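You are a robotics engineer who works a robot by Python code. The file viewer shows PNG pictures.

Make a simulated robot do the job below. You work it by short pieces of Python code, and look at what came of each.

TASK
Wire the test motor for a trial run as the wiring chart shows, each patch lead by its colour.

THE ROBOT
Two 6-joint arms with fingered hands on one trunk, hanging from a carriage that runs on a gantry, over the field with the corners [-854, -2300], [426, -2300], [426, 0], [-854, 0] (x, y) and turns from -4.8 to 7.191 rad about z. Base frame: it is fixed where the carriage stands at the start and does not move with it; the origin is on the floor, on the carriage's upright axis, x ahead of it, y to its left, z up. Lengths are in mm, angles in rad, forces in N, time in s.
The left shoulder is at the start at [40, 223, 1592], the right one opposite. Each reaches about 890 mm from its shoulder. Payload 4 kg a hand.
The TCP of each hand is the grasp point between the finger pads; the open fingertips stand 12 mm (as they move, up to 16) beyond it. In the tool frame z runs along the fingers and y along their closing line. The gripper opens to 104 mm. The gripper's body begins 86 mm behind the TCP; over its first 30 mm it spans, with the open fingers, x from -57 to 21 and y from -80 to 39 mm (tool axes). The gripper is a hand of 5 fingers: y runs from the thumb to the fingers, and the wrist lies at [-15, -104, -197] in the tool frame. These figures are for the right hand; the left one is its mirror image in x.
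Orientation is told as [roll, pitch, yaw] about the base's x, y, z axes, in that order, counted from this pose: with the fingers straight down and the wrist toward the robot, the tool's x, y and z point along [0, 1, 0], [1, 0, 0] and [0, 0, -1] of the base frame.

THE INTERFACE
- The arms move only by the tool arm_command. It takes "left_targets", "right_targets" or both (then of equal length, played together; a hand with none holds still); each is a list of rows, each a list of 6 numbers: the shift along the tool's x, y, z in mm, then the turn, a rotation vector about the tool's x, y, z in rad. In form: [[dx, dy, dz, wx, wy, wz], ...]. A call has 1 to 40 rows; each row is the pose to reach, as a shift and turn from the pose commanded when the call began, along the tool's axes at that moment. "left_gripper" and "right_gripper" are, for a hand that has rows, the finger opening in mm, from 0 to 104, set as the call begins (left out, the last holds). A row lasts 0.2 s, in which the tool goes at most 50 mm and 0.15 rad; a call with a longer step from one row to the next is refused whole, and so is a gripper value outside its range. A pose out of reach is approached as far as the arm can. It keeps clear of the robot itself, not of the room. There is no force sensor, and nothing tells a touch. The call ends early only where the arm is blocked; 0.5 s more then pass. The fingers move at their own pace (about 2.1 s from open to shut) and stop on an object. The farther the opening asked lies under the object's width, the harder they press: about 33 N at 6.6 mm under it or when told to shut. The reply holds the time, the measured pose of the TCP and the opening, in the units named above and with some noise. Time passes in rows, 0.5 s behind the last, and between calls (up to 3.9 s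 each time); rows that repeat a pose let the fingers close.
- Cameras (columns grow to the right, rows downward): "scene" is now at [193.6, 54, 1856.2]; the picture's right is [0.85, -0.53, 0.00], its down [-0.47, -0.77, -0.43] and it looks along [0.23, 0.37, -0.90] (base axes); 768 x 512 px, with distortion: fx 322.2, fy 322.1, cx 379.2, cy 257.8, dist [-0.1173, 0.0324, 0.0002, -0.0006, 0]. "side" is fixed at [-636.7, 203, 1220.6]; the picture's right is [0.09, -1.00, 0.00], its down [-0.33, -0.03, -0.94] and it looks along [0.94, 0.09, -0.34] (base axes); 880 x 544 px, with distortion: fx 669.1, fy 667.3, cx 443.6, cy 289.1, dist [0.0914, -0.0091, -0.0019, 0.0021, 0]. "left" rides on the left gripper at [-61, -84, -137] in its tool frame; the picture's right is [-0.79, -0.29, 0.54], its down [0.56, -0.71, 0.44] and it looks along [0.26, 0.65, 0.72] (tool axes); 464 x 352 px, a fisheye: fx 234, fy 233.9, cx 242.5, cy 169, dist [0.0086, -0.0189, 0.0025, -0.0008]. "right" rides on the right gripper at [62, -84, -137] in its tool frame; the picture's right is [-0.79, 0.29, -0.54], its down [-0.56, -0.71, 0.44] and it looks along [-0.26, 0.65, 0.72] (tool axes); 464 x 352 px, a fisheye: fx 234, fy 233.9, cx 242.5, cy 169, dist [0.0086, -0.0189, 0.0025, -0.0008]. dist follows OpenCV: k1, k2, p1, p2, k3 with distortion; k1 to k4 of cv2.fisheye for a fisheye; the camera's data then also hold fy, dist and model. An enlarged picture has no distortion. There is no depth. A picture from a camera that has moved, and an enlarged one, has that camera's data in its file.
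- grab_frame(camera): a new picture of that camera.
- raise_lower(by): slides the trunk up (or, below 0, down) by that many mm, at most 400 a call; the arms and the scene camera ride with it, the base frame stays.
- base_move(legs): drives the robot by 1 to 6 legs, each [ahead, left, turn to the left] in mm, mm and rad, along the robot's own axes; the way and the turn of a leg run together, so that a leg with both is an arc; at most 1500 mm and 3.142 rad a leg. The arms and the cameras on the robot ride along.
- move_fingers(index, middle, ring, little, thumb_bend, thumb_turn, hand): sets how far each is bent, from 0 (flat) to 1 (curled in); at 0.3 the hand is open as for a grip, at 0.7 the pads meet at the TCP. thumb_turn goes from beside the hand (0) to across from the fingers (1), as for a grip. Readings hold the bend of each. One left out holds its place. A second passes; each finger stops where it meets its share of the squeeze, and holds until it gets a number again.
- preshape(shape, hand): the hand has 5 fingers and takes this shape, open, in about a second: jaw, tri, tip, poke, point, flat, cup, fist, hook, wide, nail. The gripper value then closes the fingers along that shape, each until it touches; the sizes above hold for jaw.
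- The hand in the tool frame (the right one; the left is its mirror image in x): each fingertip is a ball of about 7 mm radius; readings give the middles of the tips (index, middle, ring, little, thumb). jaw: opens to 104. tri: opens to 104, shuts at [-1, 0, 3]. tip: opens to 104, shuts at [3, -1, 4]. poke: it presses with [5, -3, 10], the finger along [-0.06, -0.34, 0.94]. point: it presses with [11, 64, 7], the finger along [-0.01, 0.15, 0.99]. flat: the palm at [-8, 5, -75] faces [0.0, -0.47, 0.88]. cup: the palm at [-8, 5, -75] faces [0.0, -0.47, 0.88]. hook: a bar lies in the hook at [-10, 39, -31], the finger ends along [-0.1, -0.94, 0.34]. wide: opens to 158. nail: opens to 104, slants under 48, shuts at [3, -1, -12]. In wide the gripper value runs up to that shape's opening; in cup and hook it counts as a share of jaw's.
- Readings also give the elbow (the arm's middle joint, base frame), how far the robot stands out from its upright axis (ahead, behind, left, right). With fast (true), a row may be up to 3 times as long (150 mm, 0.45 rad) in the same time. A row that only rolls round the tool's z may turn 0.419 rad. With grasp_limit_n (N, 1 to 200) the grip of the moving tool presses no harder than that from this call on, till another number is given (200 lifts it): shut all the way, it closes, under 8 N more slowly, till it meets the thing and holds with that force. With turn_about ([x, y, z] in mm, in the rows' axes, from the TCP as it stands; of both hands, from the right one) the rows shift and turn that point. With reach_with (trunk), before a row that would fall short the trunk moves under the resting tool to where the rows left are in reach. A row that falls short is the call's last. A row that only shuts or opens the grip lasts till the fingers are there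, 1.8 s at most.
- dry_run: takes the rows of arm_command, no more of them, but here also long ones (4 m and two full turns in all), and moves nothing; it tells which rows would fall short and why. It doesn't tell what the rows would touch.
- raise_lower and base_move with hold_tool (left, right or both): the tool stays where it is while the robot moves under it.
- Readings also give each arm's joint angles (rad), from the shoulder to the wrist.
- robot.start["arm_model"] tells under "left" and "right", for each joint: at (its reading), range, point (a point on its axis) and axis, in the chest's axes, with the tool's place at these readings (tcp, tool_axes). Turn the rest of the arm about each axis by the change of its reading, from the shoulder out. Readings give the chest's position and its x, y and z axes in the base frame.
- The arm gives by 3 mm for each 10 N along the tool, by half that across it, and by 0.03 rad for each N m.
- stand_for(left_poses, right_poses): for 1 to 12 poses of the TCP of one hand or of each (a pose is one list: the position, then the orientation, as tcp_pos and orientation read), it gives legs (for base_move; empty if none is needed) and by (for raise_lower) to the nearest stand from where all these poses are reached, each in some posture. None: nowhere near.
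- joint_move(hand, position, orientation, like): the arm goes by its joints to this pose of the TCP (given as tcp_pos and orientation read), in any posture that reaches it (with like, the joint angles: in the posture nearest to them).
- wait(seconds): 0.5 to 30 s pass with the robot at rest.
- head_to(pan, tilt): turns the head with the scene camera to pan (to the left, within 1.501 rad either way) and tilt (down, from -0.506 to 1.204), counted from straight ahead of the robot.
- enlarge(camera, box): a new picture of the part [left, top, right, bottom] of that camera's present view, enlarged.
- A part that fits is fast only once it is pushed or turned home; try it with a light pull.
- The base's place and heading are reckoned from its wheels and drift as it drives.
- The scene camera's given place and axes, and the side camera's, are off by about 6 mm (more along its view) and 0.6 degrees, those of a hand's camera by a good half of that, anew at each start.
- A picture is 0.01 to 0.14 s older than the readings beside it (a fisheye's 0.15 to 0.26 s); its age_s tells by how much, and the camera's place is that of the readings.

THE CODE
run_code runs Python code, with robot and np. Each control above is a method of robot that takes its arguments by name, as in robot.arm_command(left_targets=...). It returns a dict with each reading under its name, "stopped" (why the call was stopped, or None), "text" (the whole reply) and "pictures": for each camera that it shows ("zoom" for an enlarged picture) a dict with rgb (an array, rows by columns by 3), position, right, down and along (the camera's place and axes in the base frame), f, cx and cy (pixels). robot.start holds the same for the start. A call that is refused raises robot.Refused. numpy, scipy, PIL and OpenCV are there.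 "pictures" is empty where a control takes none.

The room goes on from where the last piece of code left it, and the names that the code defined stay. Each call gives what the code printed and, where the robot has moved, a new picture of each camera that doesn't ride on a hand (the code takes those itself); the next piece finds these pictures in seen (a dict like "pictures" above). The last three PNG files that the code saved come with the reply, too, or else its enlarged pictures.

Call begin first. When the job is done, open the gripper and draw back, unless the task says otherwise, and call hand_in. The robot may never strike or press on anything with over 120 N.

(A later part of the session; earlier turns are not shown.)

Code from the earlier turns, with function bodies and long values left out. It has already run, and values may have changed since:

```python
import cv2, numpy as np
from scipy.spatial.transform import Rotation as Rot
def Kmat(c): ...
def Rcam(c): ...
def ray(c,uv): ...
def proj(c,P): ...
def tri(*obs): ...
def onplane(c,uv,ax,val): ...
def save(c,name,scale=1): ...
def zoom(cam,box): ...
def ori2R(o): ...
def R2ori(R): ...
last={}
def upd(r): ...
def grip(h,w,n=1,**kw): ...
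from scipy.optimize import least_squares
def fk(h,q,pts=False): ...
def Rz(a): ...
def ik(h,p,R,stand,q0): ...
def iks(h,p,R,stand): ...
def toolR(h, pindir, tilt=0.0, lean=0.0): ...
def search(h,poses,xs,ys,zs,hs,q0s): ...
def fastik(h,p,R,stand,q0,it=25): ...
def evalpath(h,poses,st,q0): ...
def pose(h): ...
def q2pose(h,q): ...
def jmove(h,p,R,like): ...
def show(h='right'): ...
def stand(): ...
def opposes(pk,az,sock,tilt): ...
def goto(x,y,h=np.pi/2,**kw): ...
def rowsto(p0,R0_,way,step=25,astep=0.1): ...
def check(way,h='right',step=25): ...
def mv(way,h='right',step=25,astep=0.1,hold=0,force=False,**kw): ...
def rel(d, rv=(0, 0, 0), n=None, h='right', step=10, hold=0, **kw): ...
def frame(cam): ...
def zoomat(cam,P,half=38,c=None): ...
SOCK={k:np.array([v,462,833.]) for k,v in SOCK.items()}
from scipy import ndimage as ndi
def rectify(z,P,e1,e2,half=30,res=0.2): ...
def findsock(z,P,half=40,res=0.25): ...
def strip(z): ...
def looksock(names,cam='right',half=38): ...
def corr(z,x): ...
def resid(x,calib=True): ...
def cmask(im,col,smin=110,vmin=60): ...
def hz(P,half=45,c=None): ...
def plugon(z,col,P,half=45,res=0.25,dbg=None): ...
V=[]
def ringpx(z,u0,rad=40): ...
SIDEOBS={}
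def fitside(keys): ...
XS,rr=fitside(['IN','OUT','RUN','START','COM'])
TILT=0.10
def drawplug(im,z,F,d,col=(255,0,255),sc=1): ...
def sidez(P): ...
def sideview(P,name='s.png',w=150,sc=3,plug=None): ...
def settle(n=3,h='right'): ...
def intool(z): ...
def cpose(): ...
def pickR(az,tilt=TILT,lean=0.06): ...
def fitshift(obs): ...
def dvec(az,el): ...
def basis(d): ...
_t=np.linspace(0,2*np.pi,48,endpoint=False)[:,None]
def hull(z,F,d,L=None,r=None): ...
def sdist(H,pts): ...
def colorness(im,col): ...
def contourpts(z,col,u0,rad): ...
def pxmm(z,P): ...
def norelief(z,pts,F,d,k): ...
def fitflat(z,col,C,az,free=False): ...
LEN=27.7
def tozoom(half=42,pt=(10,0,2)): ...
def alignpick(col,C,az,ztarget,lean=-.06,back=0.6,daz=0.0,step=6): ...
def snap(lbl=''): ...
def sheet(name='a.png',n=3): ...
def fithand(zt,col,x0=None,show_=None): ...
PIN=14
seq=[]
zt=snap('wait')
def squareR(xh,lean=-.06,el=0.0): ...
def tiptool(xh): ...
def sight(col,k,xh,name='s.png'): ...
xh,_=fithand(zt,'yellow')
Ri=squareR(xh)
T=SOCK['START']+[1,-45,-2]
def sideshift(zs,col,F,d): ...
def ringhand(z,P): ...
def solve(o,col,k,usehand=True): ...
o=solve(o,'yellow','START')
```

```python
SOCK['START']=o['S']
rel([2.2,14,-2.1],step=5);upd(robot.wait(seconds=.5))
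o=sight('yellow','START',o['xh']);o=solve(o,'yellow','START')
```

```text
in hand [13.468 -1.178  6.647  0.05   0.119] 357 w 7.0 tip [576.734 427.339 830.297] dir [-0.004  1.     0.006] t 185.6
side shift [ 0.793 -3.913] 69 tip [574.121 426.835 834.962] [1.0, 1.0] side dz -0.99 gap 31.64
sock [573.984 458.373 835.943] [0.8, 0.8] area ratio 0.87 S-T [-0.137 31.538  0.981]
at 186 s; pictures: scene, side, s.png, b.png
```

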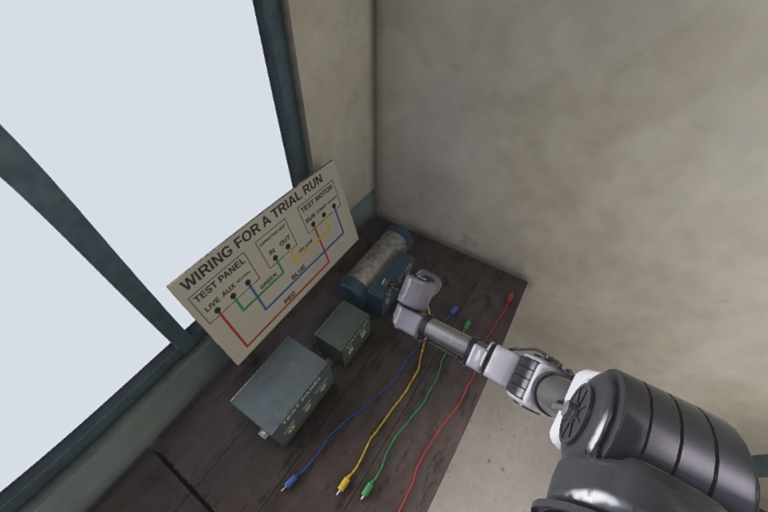

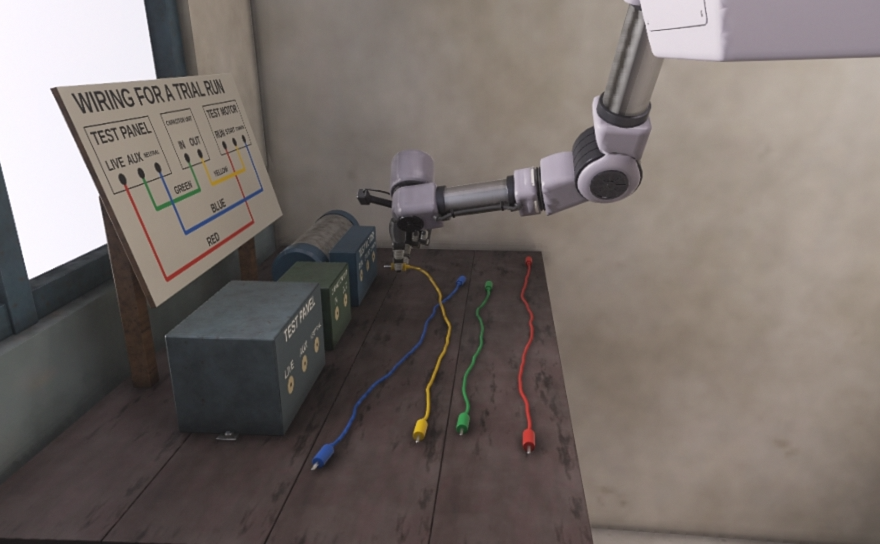

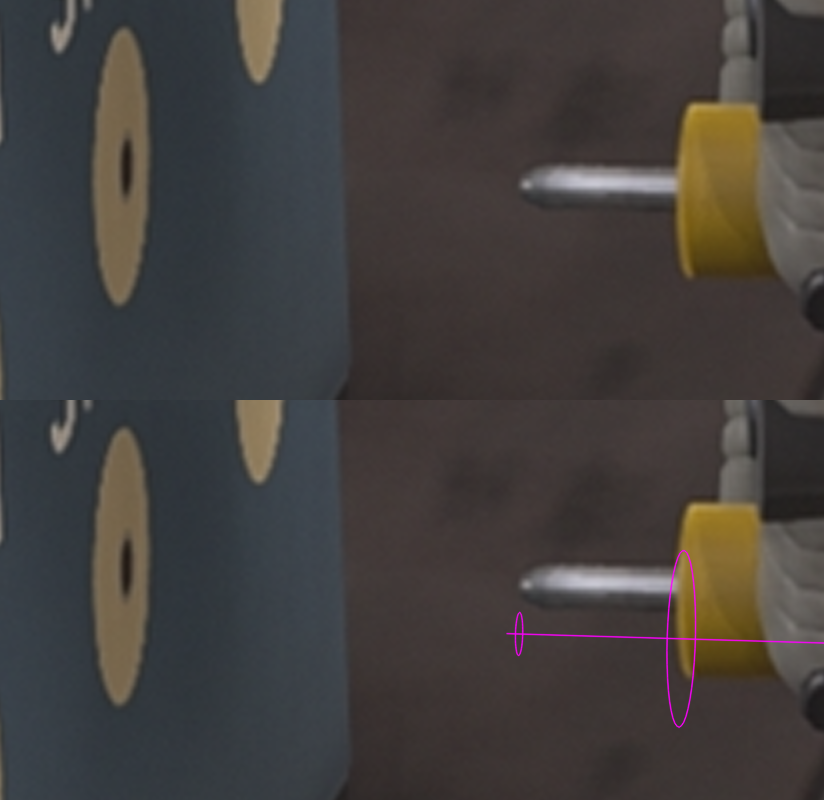

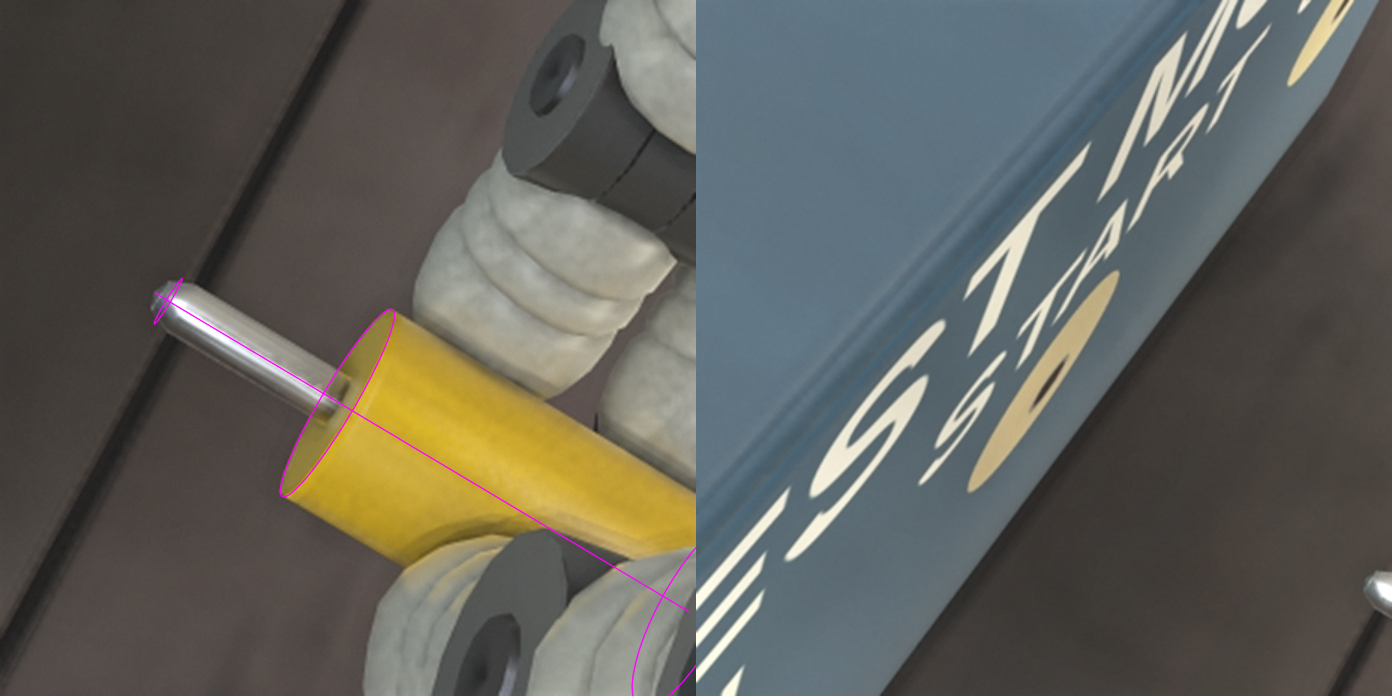

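```python
def near(col,k,xh):
    o=sight(col,k,xh);o=solve(o,col,k,usehand=False);return o
rel([-0.1,28.3,1.0],step=6);upd(robot.wait(seconds=.5))
o=near('yellow','START',o['xh']);save(frame('right'),'r.png',2)
```

```text
in hand [12.874 -1.069  6.808  0.137  0.257] 331 w 7.0 tip [577.628 453.234 829.216] dir [ 0.089  0.988 -0.128] t 187.5
side shift [ 0.105 -3.01 ] 52 tip [575.508 453.072 832.874] [0.5, 0.5] side dz -2.63 gap 5.28
at 188 s; pictures: scene, side, s.png, b.png, r.png
```

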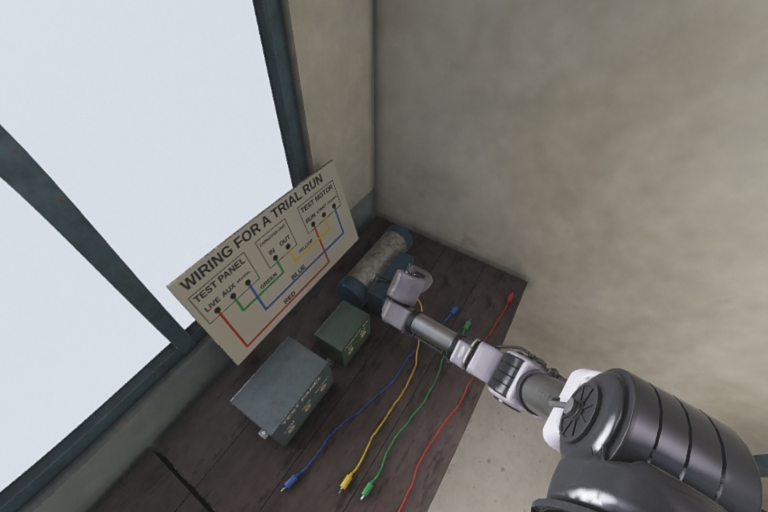

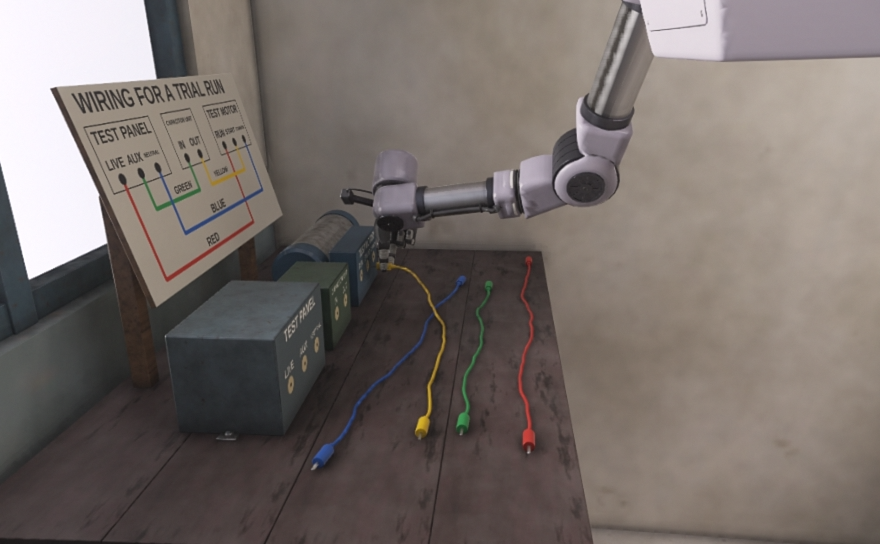

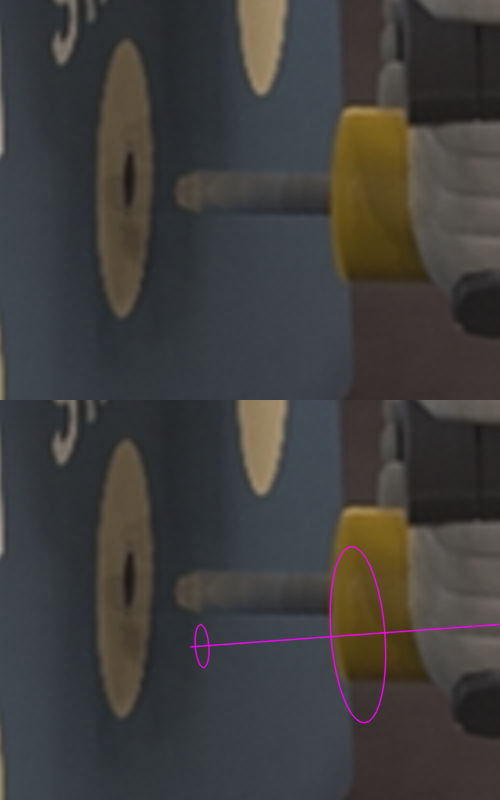

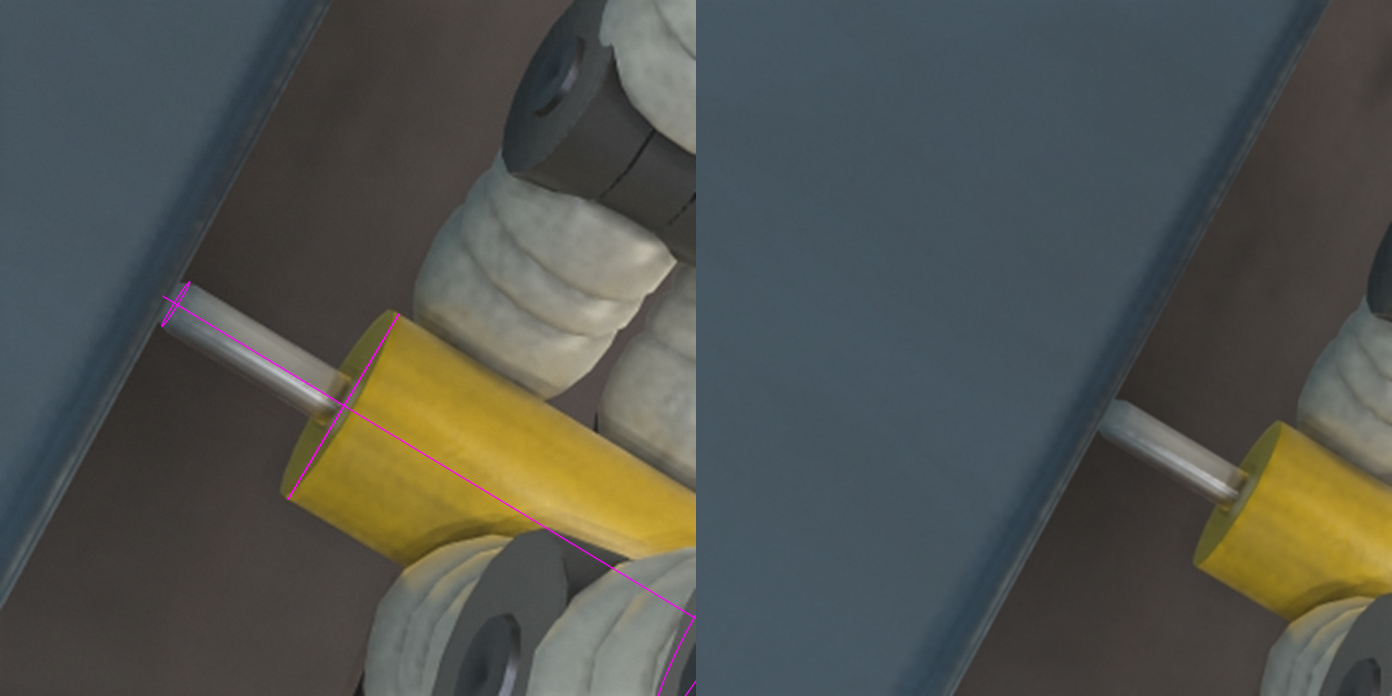

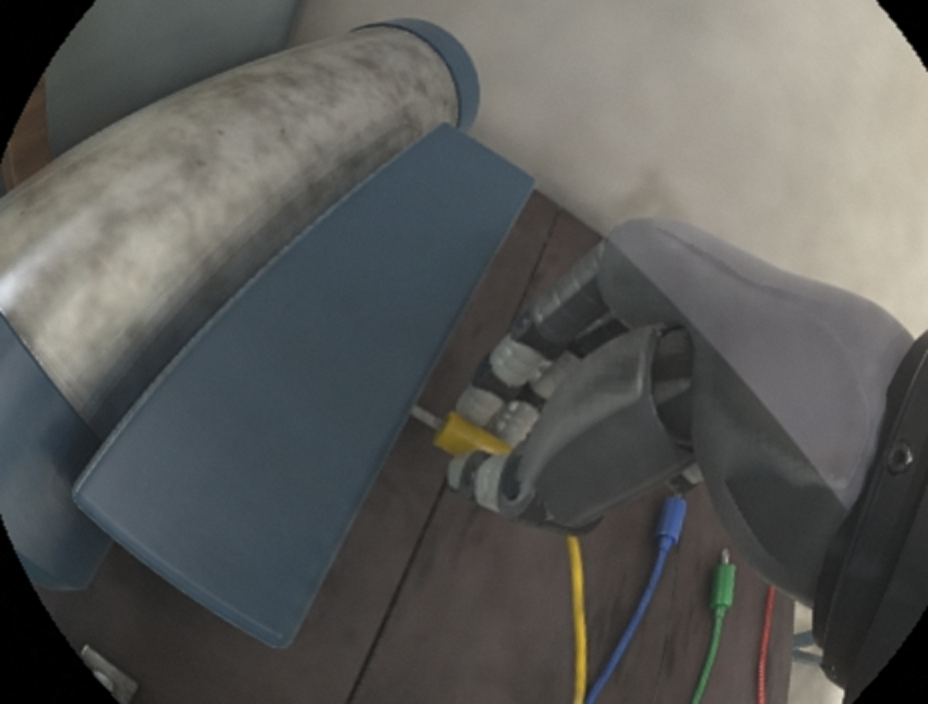

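```python
XH=np.array([13.468,-1.178,6.647,0.05,0.119])
def peek(k,col,xh,lbl=''):
    zh,zt,p,R=tozoom(30,(14,0,2));T=p+R@tiptool(xh);d=R@dvec(xh[3],xh[4])
    zs=sidez(SOCK[k]+[0,-15,0]);zo,uo=SIDEOBS[k];oo,dd=ray(corr(zo,XS),uo);S=oo+dd*((SOCK[k][0]-oo[0])/dd[0]);kk=pxmm(zs,S);sc=12/kk
    sh,n=sideshift(zs,col,T-PIN*d,d);F=onplane(zs,proj(zs,T-PIN*d)+sh,0,S[0])
    im=cv2.resize(zs['rgb'],None,fx=sc,fy=sc,interpolation=cv2.INTER_CUBIC);im=np.clip(im*1.5,0,255).astype(np.uint8)
    u=(proj(zs,[S+[0,5,0],S+[0,-50,0]])+.5)*sc-.5;a=im.copy();cv2.line(a,tuple(np.round(u[0]*16).astype(int)),tuple(np.round(u[1]*16).astype(int)),(0,255,255),1,cv2.LINE_AA,4);im=cv2.addWeighted(a,.6,im,.4,0)
    x0,y0=int(u[0][0]-30),int(u[0][1]-232);im=np.pad(im,((500,500),(500,700),(0,0)))[y0+500:y0+964,x0+500:x0+1200]
    h=zt['rgb'].copy();drawplug(h,zt,xh[:3],dvec(xh[3],xh[4]))
    out=np.hstack([im,h]);cv2.putText(out,f"{lbl} w={last['right_grip_width']}",(5,20),0,.7,(255,255,255),2);seq.append(out)
    print(lbl,'face gap %.1f  face dz %.2f'%(S[1]-F[1],F[2]-S[2]),n,'w',last['right_grip_width'],'tcp',p,'t',last['t']);return S[1]-F[1],F[2]-S[2]
seq=[]
rel([0,2,1.1]);peek('START','yellow',XH,'2mm')
rel([0,6,0],step=2);peek('START','yellow',XH,'8mm');sheet(n=1)
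```

```text
2mm face gap 16.4  face dz 0.56 63 w 7.0 tcp [579.222 428.6   836.372] t 188.1
8mm face gap 11.4  face dz 0.50 54 w 8.0 tcp [578.421 434.166 837.399] t 189.0
at 189 s; pictures: scene, side, a.png
```

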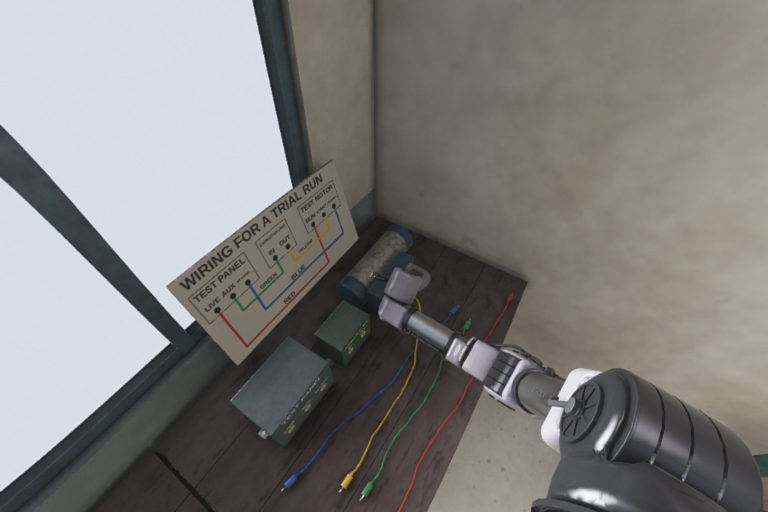

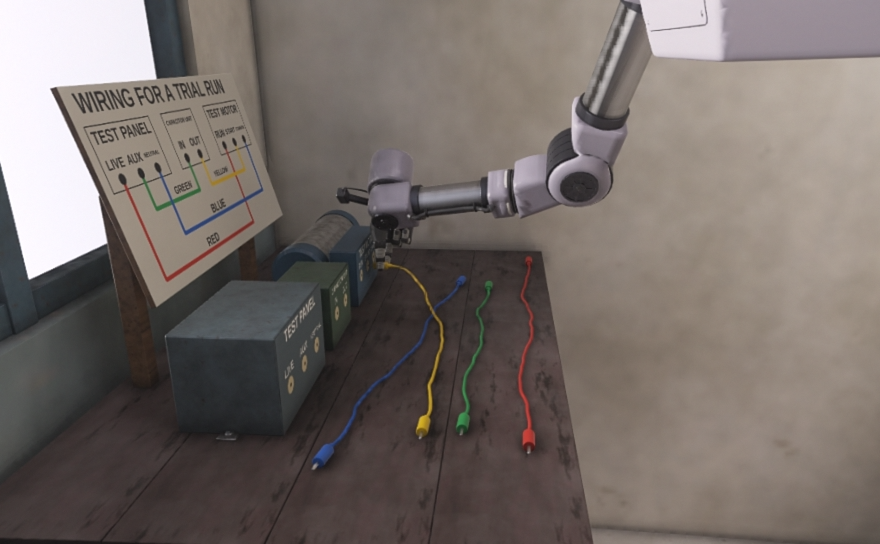

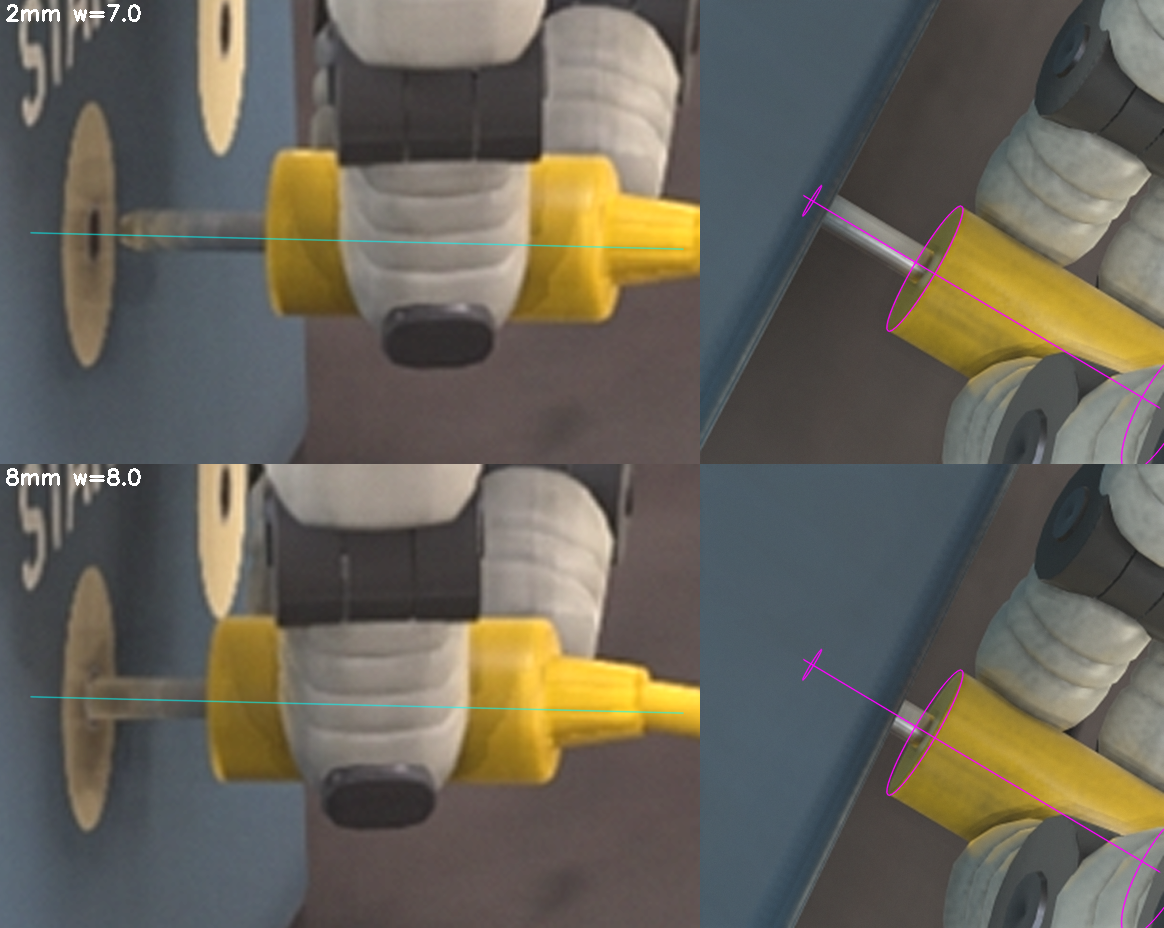

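```python
seq=[]
rel([0,4,-0.4],step=2);peek('START','yellow',XH,'+4')
rel([0,4,0],step=2);peek('START','yellow',XH,'+8');sheet(n=1)
```

```text
+4 face gap 10.0  face dz -0.00 50 w 7.7 tcp [579.205 436.306 836.688] t 190.0
+8 face gap 9.6  face dz -1.39 21 w 6.4 tcp [579.718 441.016 838.922] t 190.9
at 191 s; pictures: scene, side, a.png
```

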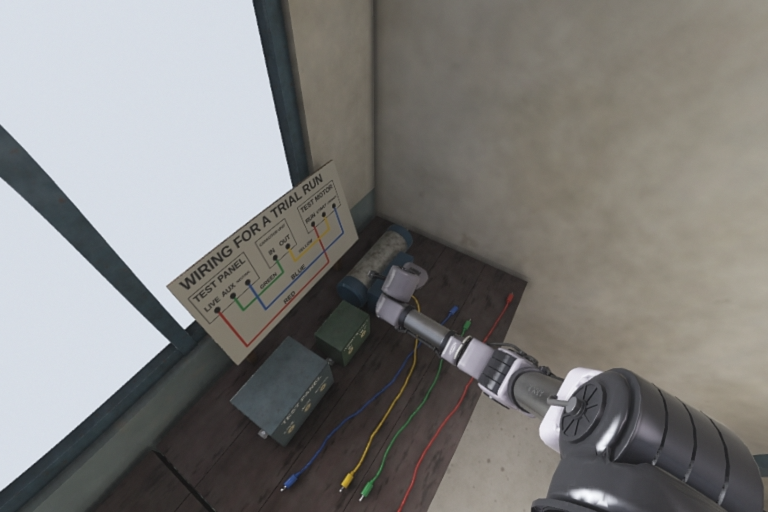

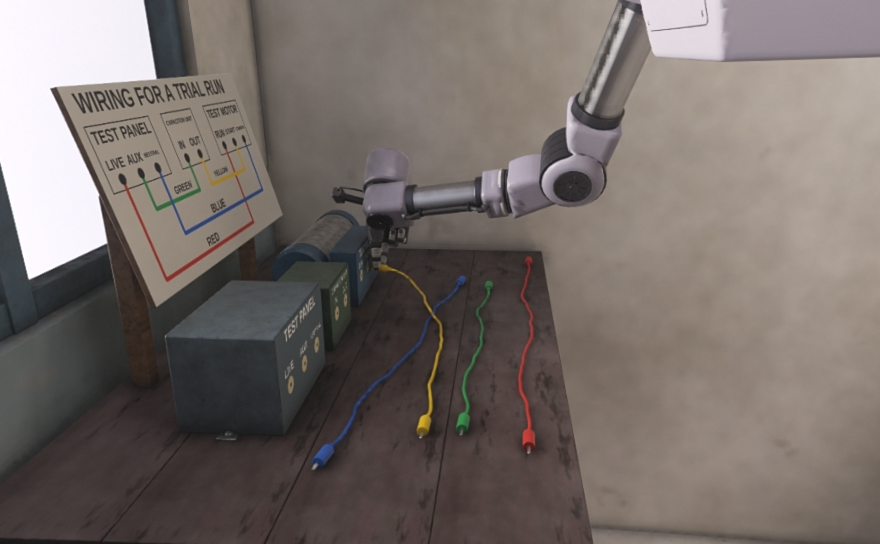

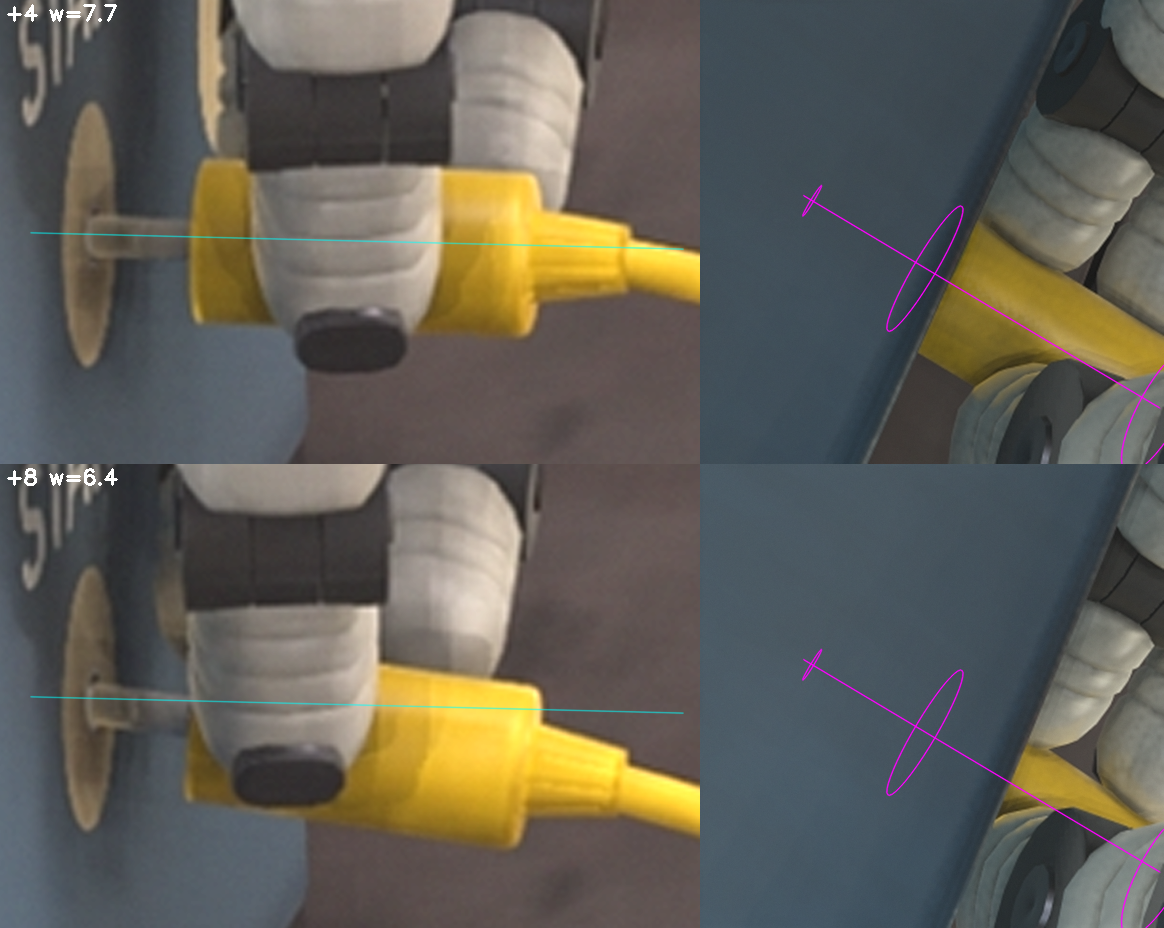

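```python
seq=[]
grip('right',30);upd(robot.wait(seconds=1));peek('START','yellow',XH,'open')
rel([0,-12,0],step=4);peek('START','yellow',XH,'back');sheet(n=1)
```

```text
open face gap -3.7  face dz 2.81 0 w 29.9 tcp [579.967 443.2   836.272] t 193.4
back face gap 9.8  face dz -1.75 41 w 29.9 tcp [580.63  430.736 839.172] t 194.7
at 195 s; pictures: scene, side, a.png
```

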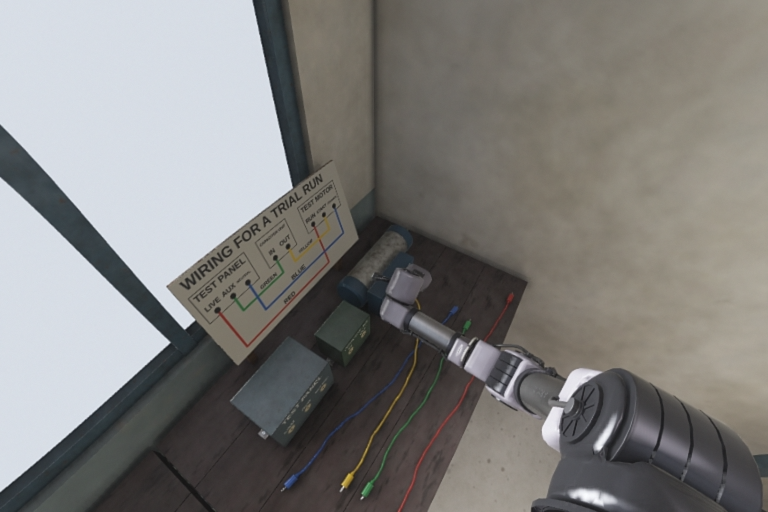

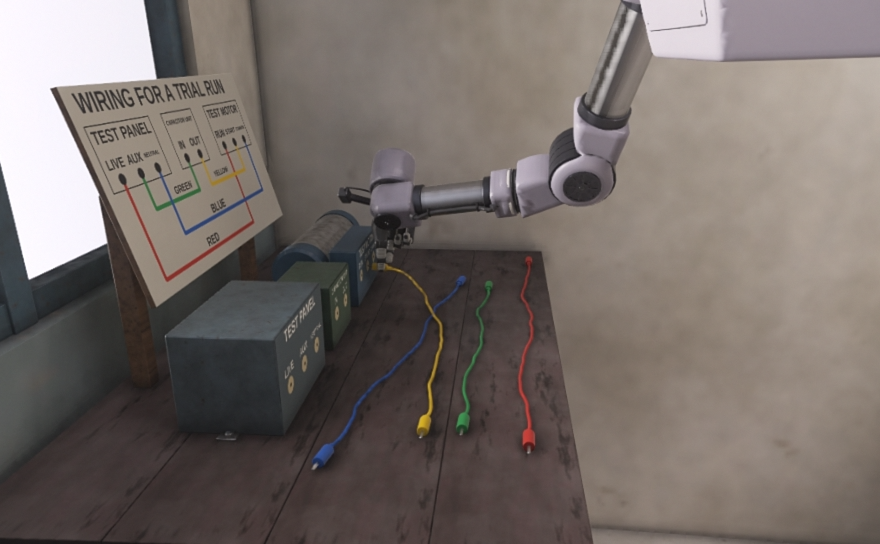

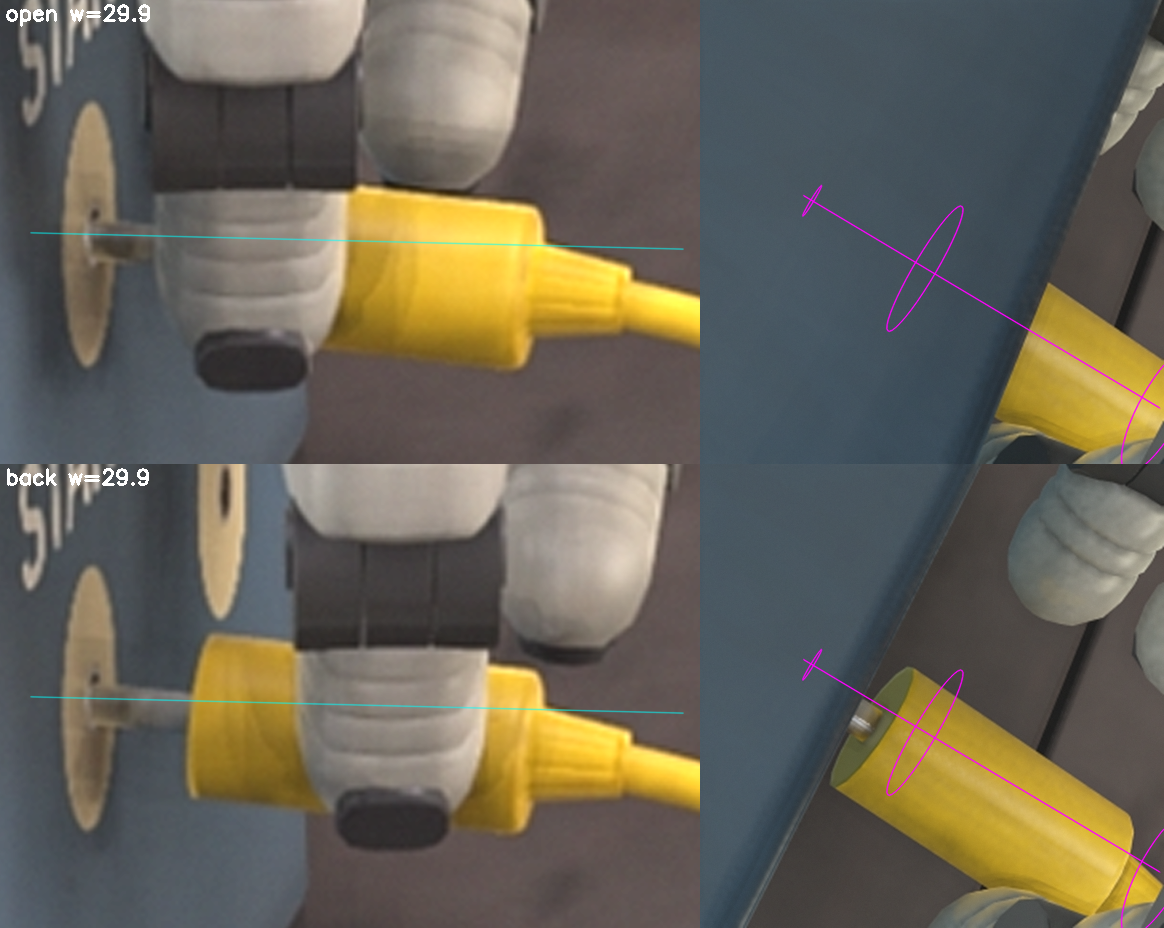

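```python
def fitfull(zt,col,x0,show_=None,pri=(.02,.3)):
    xp=np.array(x0,float);k=pxmm(zt,xp[:3]);pts0=contourpts(zt,col,proj(zt,xp[:3]-[13,0,0]),27*k);best=None
    def f(x,pts): return np.r_[sdist(hull(zt,x[:3],dvec(x[3],x[4])),pts)/k,(x[2]-xp[2])*pri[0],(x[4]-xp[4])*pri[1]]
    for dx,dy in [(0,0),(3,0),(-3,0),(0,3),(0,-3)]:
        x=xp+[dx,dy,0,0,0]
        for sc in (1.5,.6,.3,.15):
            d=dvec(x[3],x[4]);a,b=proj(zt,[x[:3],x[:3]-LEN*d]);e=(b-a)/np.linalg.norm(b-a);s=(pts0-a)@e;l=np.abs((pts0-a)@[-e[1],e[0]]);Lp=np.linalg.norm(b-a)
            pts=pts0[~((s<3*k)&(l<2.8*k))&~((s>3*k)&(l<4.7*k))&(s<Lp+4*k)]
            g=(lambda y:f(np.r_[y[:2],xp[2],y[2],xp[4]],pts))
            if sc>.5: y=least_squares(g,x[[0,1,3]],loss='cauchy',f_scale=sc,x_scale=[1,1,.05]).x;x=np.r_[y[:2],xp[2],y[2],xp[4]]
            else: x=least_squares(f,x,args=(pts,),loss='arctan',f_scale=sc,x_scale=[1,1,1,.05,.05]).x
        n=int((np.abs(f(x,pts0))<.15).sum())
        if best is None or n>best[1]: best=(x,n)
    x=best[0]
    if show_ is not None:
        im=zt['rgb'].copy();drawplug(im,zt,x[:3],dvec(x[3],x[4]));show_.append(im)
    return best
dbg=[];zh,zt,p,R=tozoom(42,(6,0,4));x,n=fitfull(zt,'yellow',[17,-2,9,0.05,0.0],dbg);print(x,n,p+R@x[:3],R@dvec(x[3],x[4]),R2ori(R));save(dbg[0],'b.png',1.5)
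```

```text
[17.576 -2.055  9.6    0.05   0.017] 326 [578.051 449.24  831.671] [-0.011  0.994  0.108] [ 0.122 -0.066  0.055]
at 195 s; pictures: b.png
```

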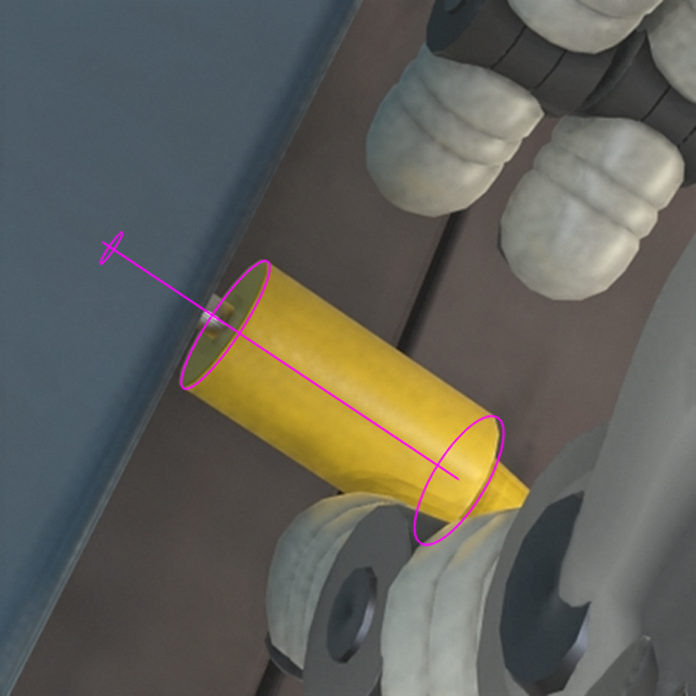

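```python
def minrot(a,b):
    c=np.cross(a,b);s=np.linalg.norm(c);return c/max(s,1e-9)*np.arctan2(s,a@b)
def toinhand(x,xd,R,step=4):
    rv=minrot(R@dvec(xd[3],xd[4]),R@dvec(x[3],x[4]));R2=Rot.from_rotvec(rv).as_matrix()@R
    dp=R@x[:3]-R2@xd[:3];print('move',dp,rv);rel(dp,rv,step=step);upd(robot.wait(seconds=.5))
XD=np.array([15.3,-1.0,2.0,0.045,0.115])
toinhand(x,XD,R)
dbg=[];zh,zt,p,R=tozoom(42,(6,0,4));x,n=fitfull(zt,'yellow',XD,dbg);print(x,n)
seq=[];peek('START','yellow',x,'around')
grip('right',0,n=3,grasp_limit_n=5);peek('START','yellow',x,'5N');sheet(n=1)
zh,zt,p,R=tozoom(42,(6,0,4));x,n=fitfull(zt,'yellow',x,dbg);print(x,n,R@dvec(x[3],x[4]));save(np.hstack(dbg),'b.png',1.3)
```

```text
move [-0.737  3.209 -8.828] [0.098 0.001 0.001]
[12.88  -0.89   2.817  0.094  0.189] 329
around face gap 10.1  face dz -1.56 50 w 29.9 tcp [579.024 435.491 829.923] t 196.3
5N face gap 10.1  face dz -0.96 57 w 5.6 tcp [578.997 435.431 829.91 ] t 198.0
[13.414 -0.964  2.297  0.125  0.268] 258 [ 0.077  0.996 -0.046]
at 198 s; pictures: scene, side, a.png, b.png
```

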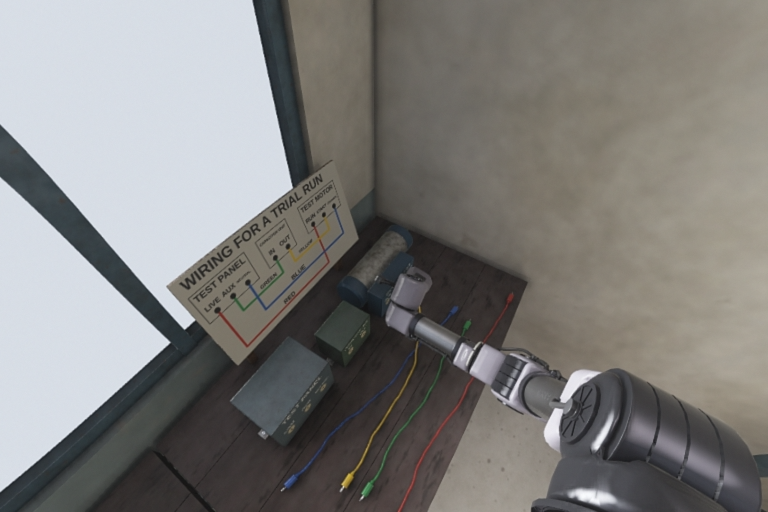

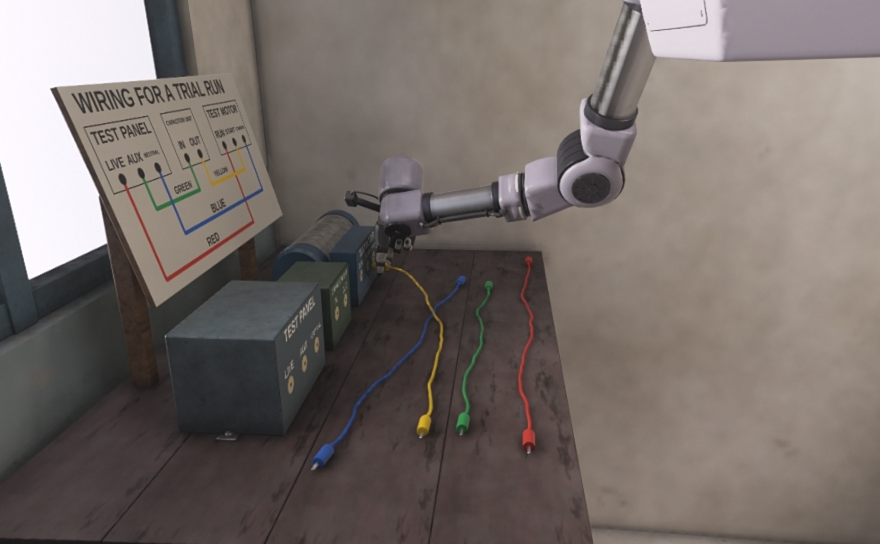

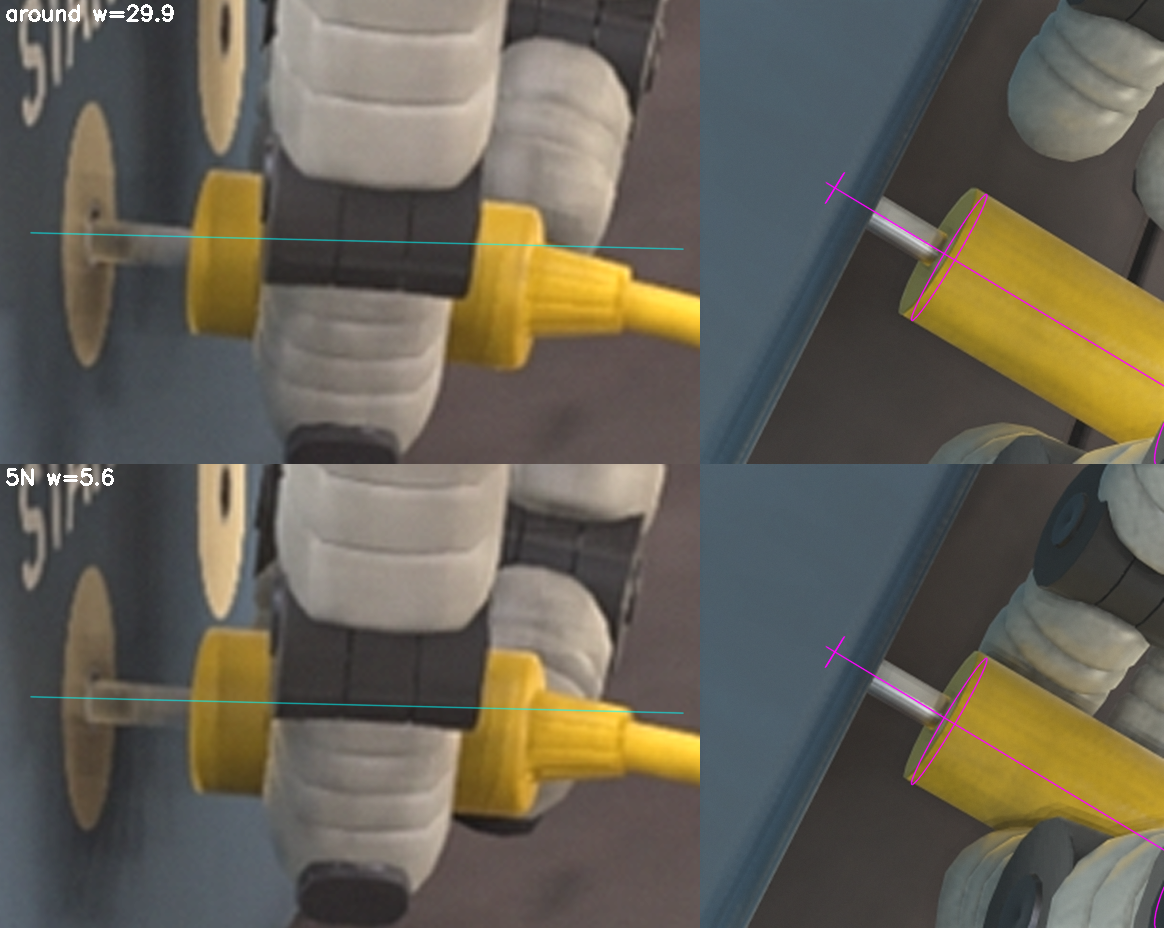

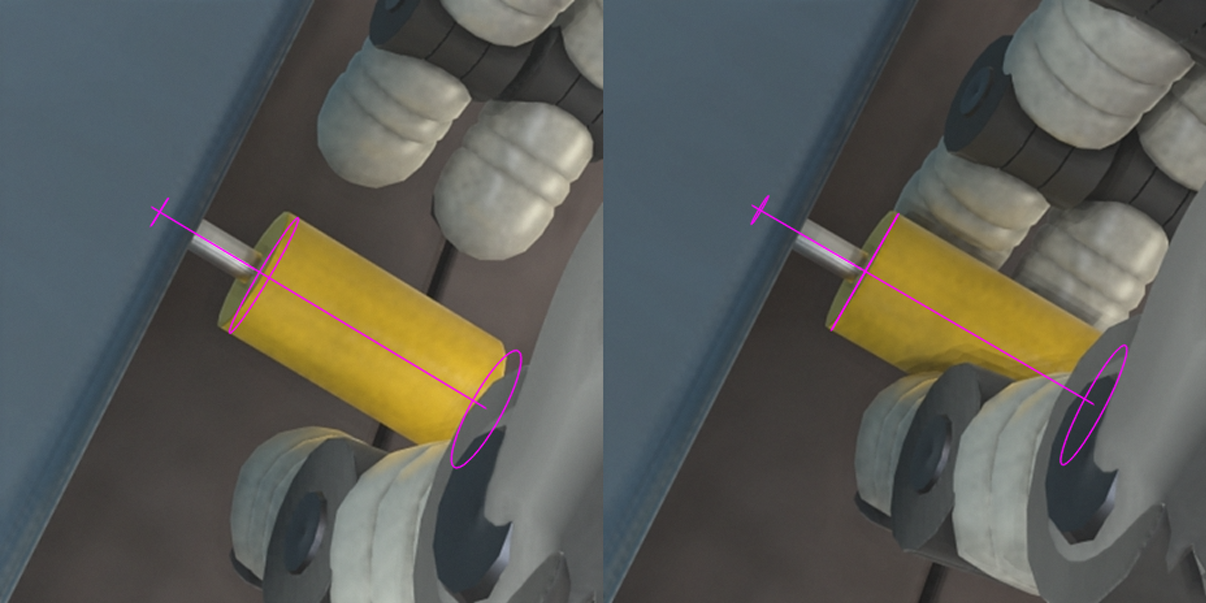

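```python
def contourpts(z,col,u0,rad):
    im=cv2.GaussianBlur(z['rgb'],(0,0),.6);v=colorness(im,col);lum=im.astype(float).max(2)+10;q=v/lum
    thr={'yellow':.27,'green':.2,'blue':.36,'red':.3}[col]
    m=cmask(im,col,80,35) if col!='yellow' else (q>thr)
    m=m&(q>thr)
    # at the outer edge keep to the half level of the colour just inside
    inner=ndi.binary_erosion(m,iterations=2);idx=ndi.distance_transform_edt(~inner,return_distances=False,return_indices=True)
    m=inner|(ndi.binary_dilation(m)&(v>.5*v[idx[0],idx[1]]+2));m=ndi.binary_opening(m)
    up=cv2.resize(cv2.GaussianBlur(m.astype(np.float32),(0,0),.8),None,fx=2,fy=2,interpolation=cv2.INTER_LINEAR)>.5
    cs=cv2.findContours(up.astype(np.uint8),cv2.RETR_EXTERNAL,cv2.CHAIN_APPROX_NONE)[0];cs=[c[:,0] for c in cs if len(c)>80]
    if not cs: return np.zeros((0,2))
    p=(np.concatenate(cs)[::2]+.5)/2-.5
    return p[np.hypot(*(p-u0).T)<rad]
dbg=[];print(fitfull(zt,'yellow',XD,dbg))
for v in V[:2]: print(fitflat(v[0],'yellow',np.array([500.5,368.5,790]),.15,True))
grip('right',26);rel([0,-0.7,2.3]);upd(robot.wait(seconds=.5))
zh,zt,p,R=tozoom(42,(6,0,4));x,n=fitfull(zt,'yellow',XD+[0,0,2,0,0],dbg);print(x,n)
seq=[];grip('right',0,n=3,grasp_limit_n=5);peek('START','yellow',x,'5N');sheet(n=1)
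zh,zt,p,R=tozoom(42,(6,0,4));x,n=fitfull(zt,'yellow',x,dbg);print(x,n,R@dvec(x[3],x[4]),last['right_fingertips']);save(np.hstack(dbg),'b.png')
```

```text
(array([14.992, -2.806, -0.924,  0.051,  0.145]), 296)
(array([501.05 , 369.33 ,   0.154,  27.834,   7.115]), 1.0)
(array([499.838, 367.497,   0.151,  27.787,   7.05 ]), 1.0)
[14.281 -3.121  1.689  0.065  0.109] 349
5N face gap 10.0  face dz -1.48 58 w 8.2 tcp [579.245 433.228 830.727] t 202.4
[15.019 -3.817  1.202  0.09   0.08 ] 288 [0.034 0.989 0.141] [[6.0, 8.4, 4.4], [-8.9, 5.9, 3.9], [-26.1, -7.7, -58.4], [-42.0, -8.5, -65.6], [0.7, -18.1, 3.1]]
at 202 s; pictures: scene, side, a.png, b.png
```

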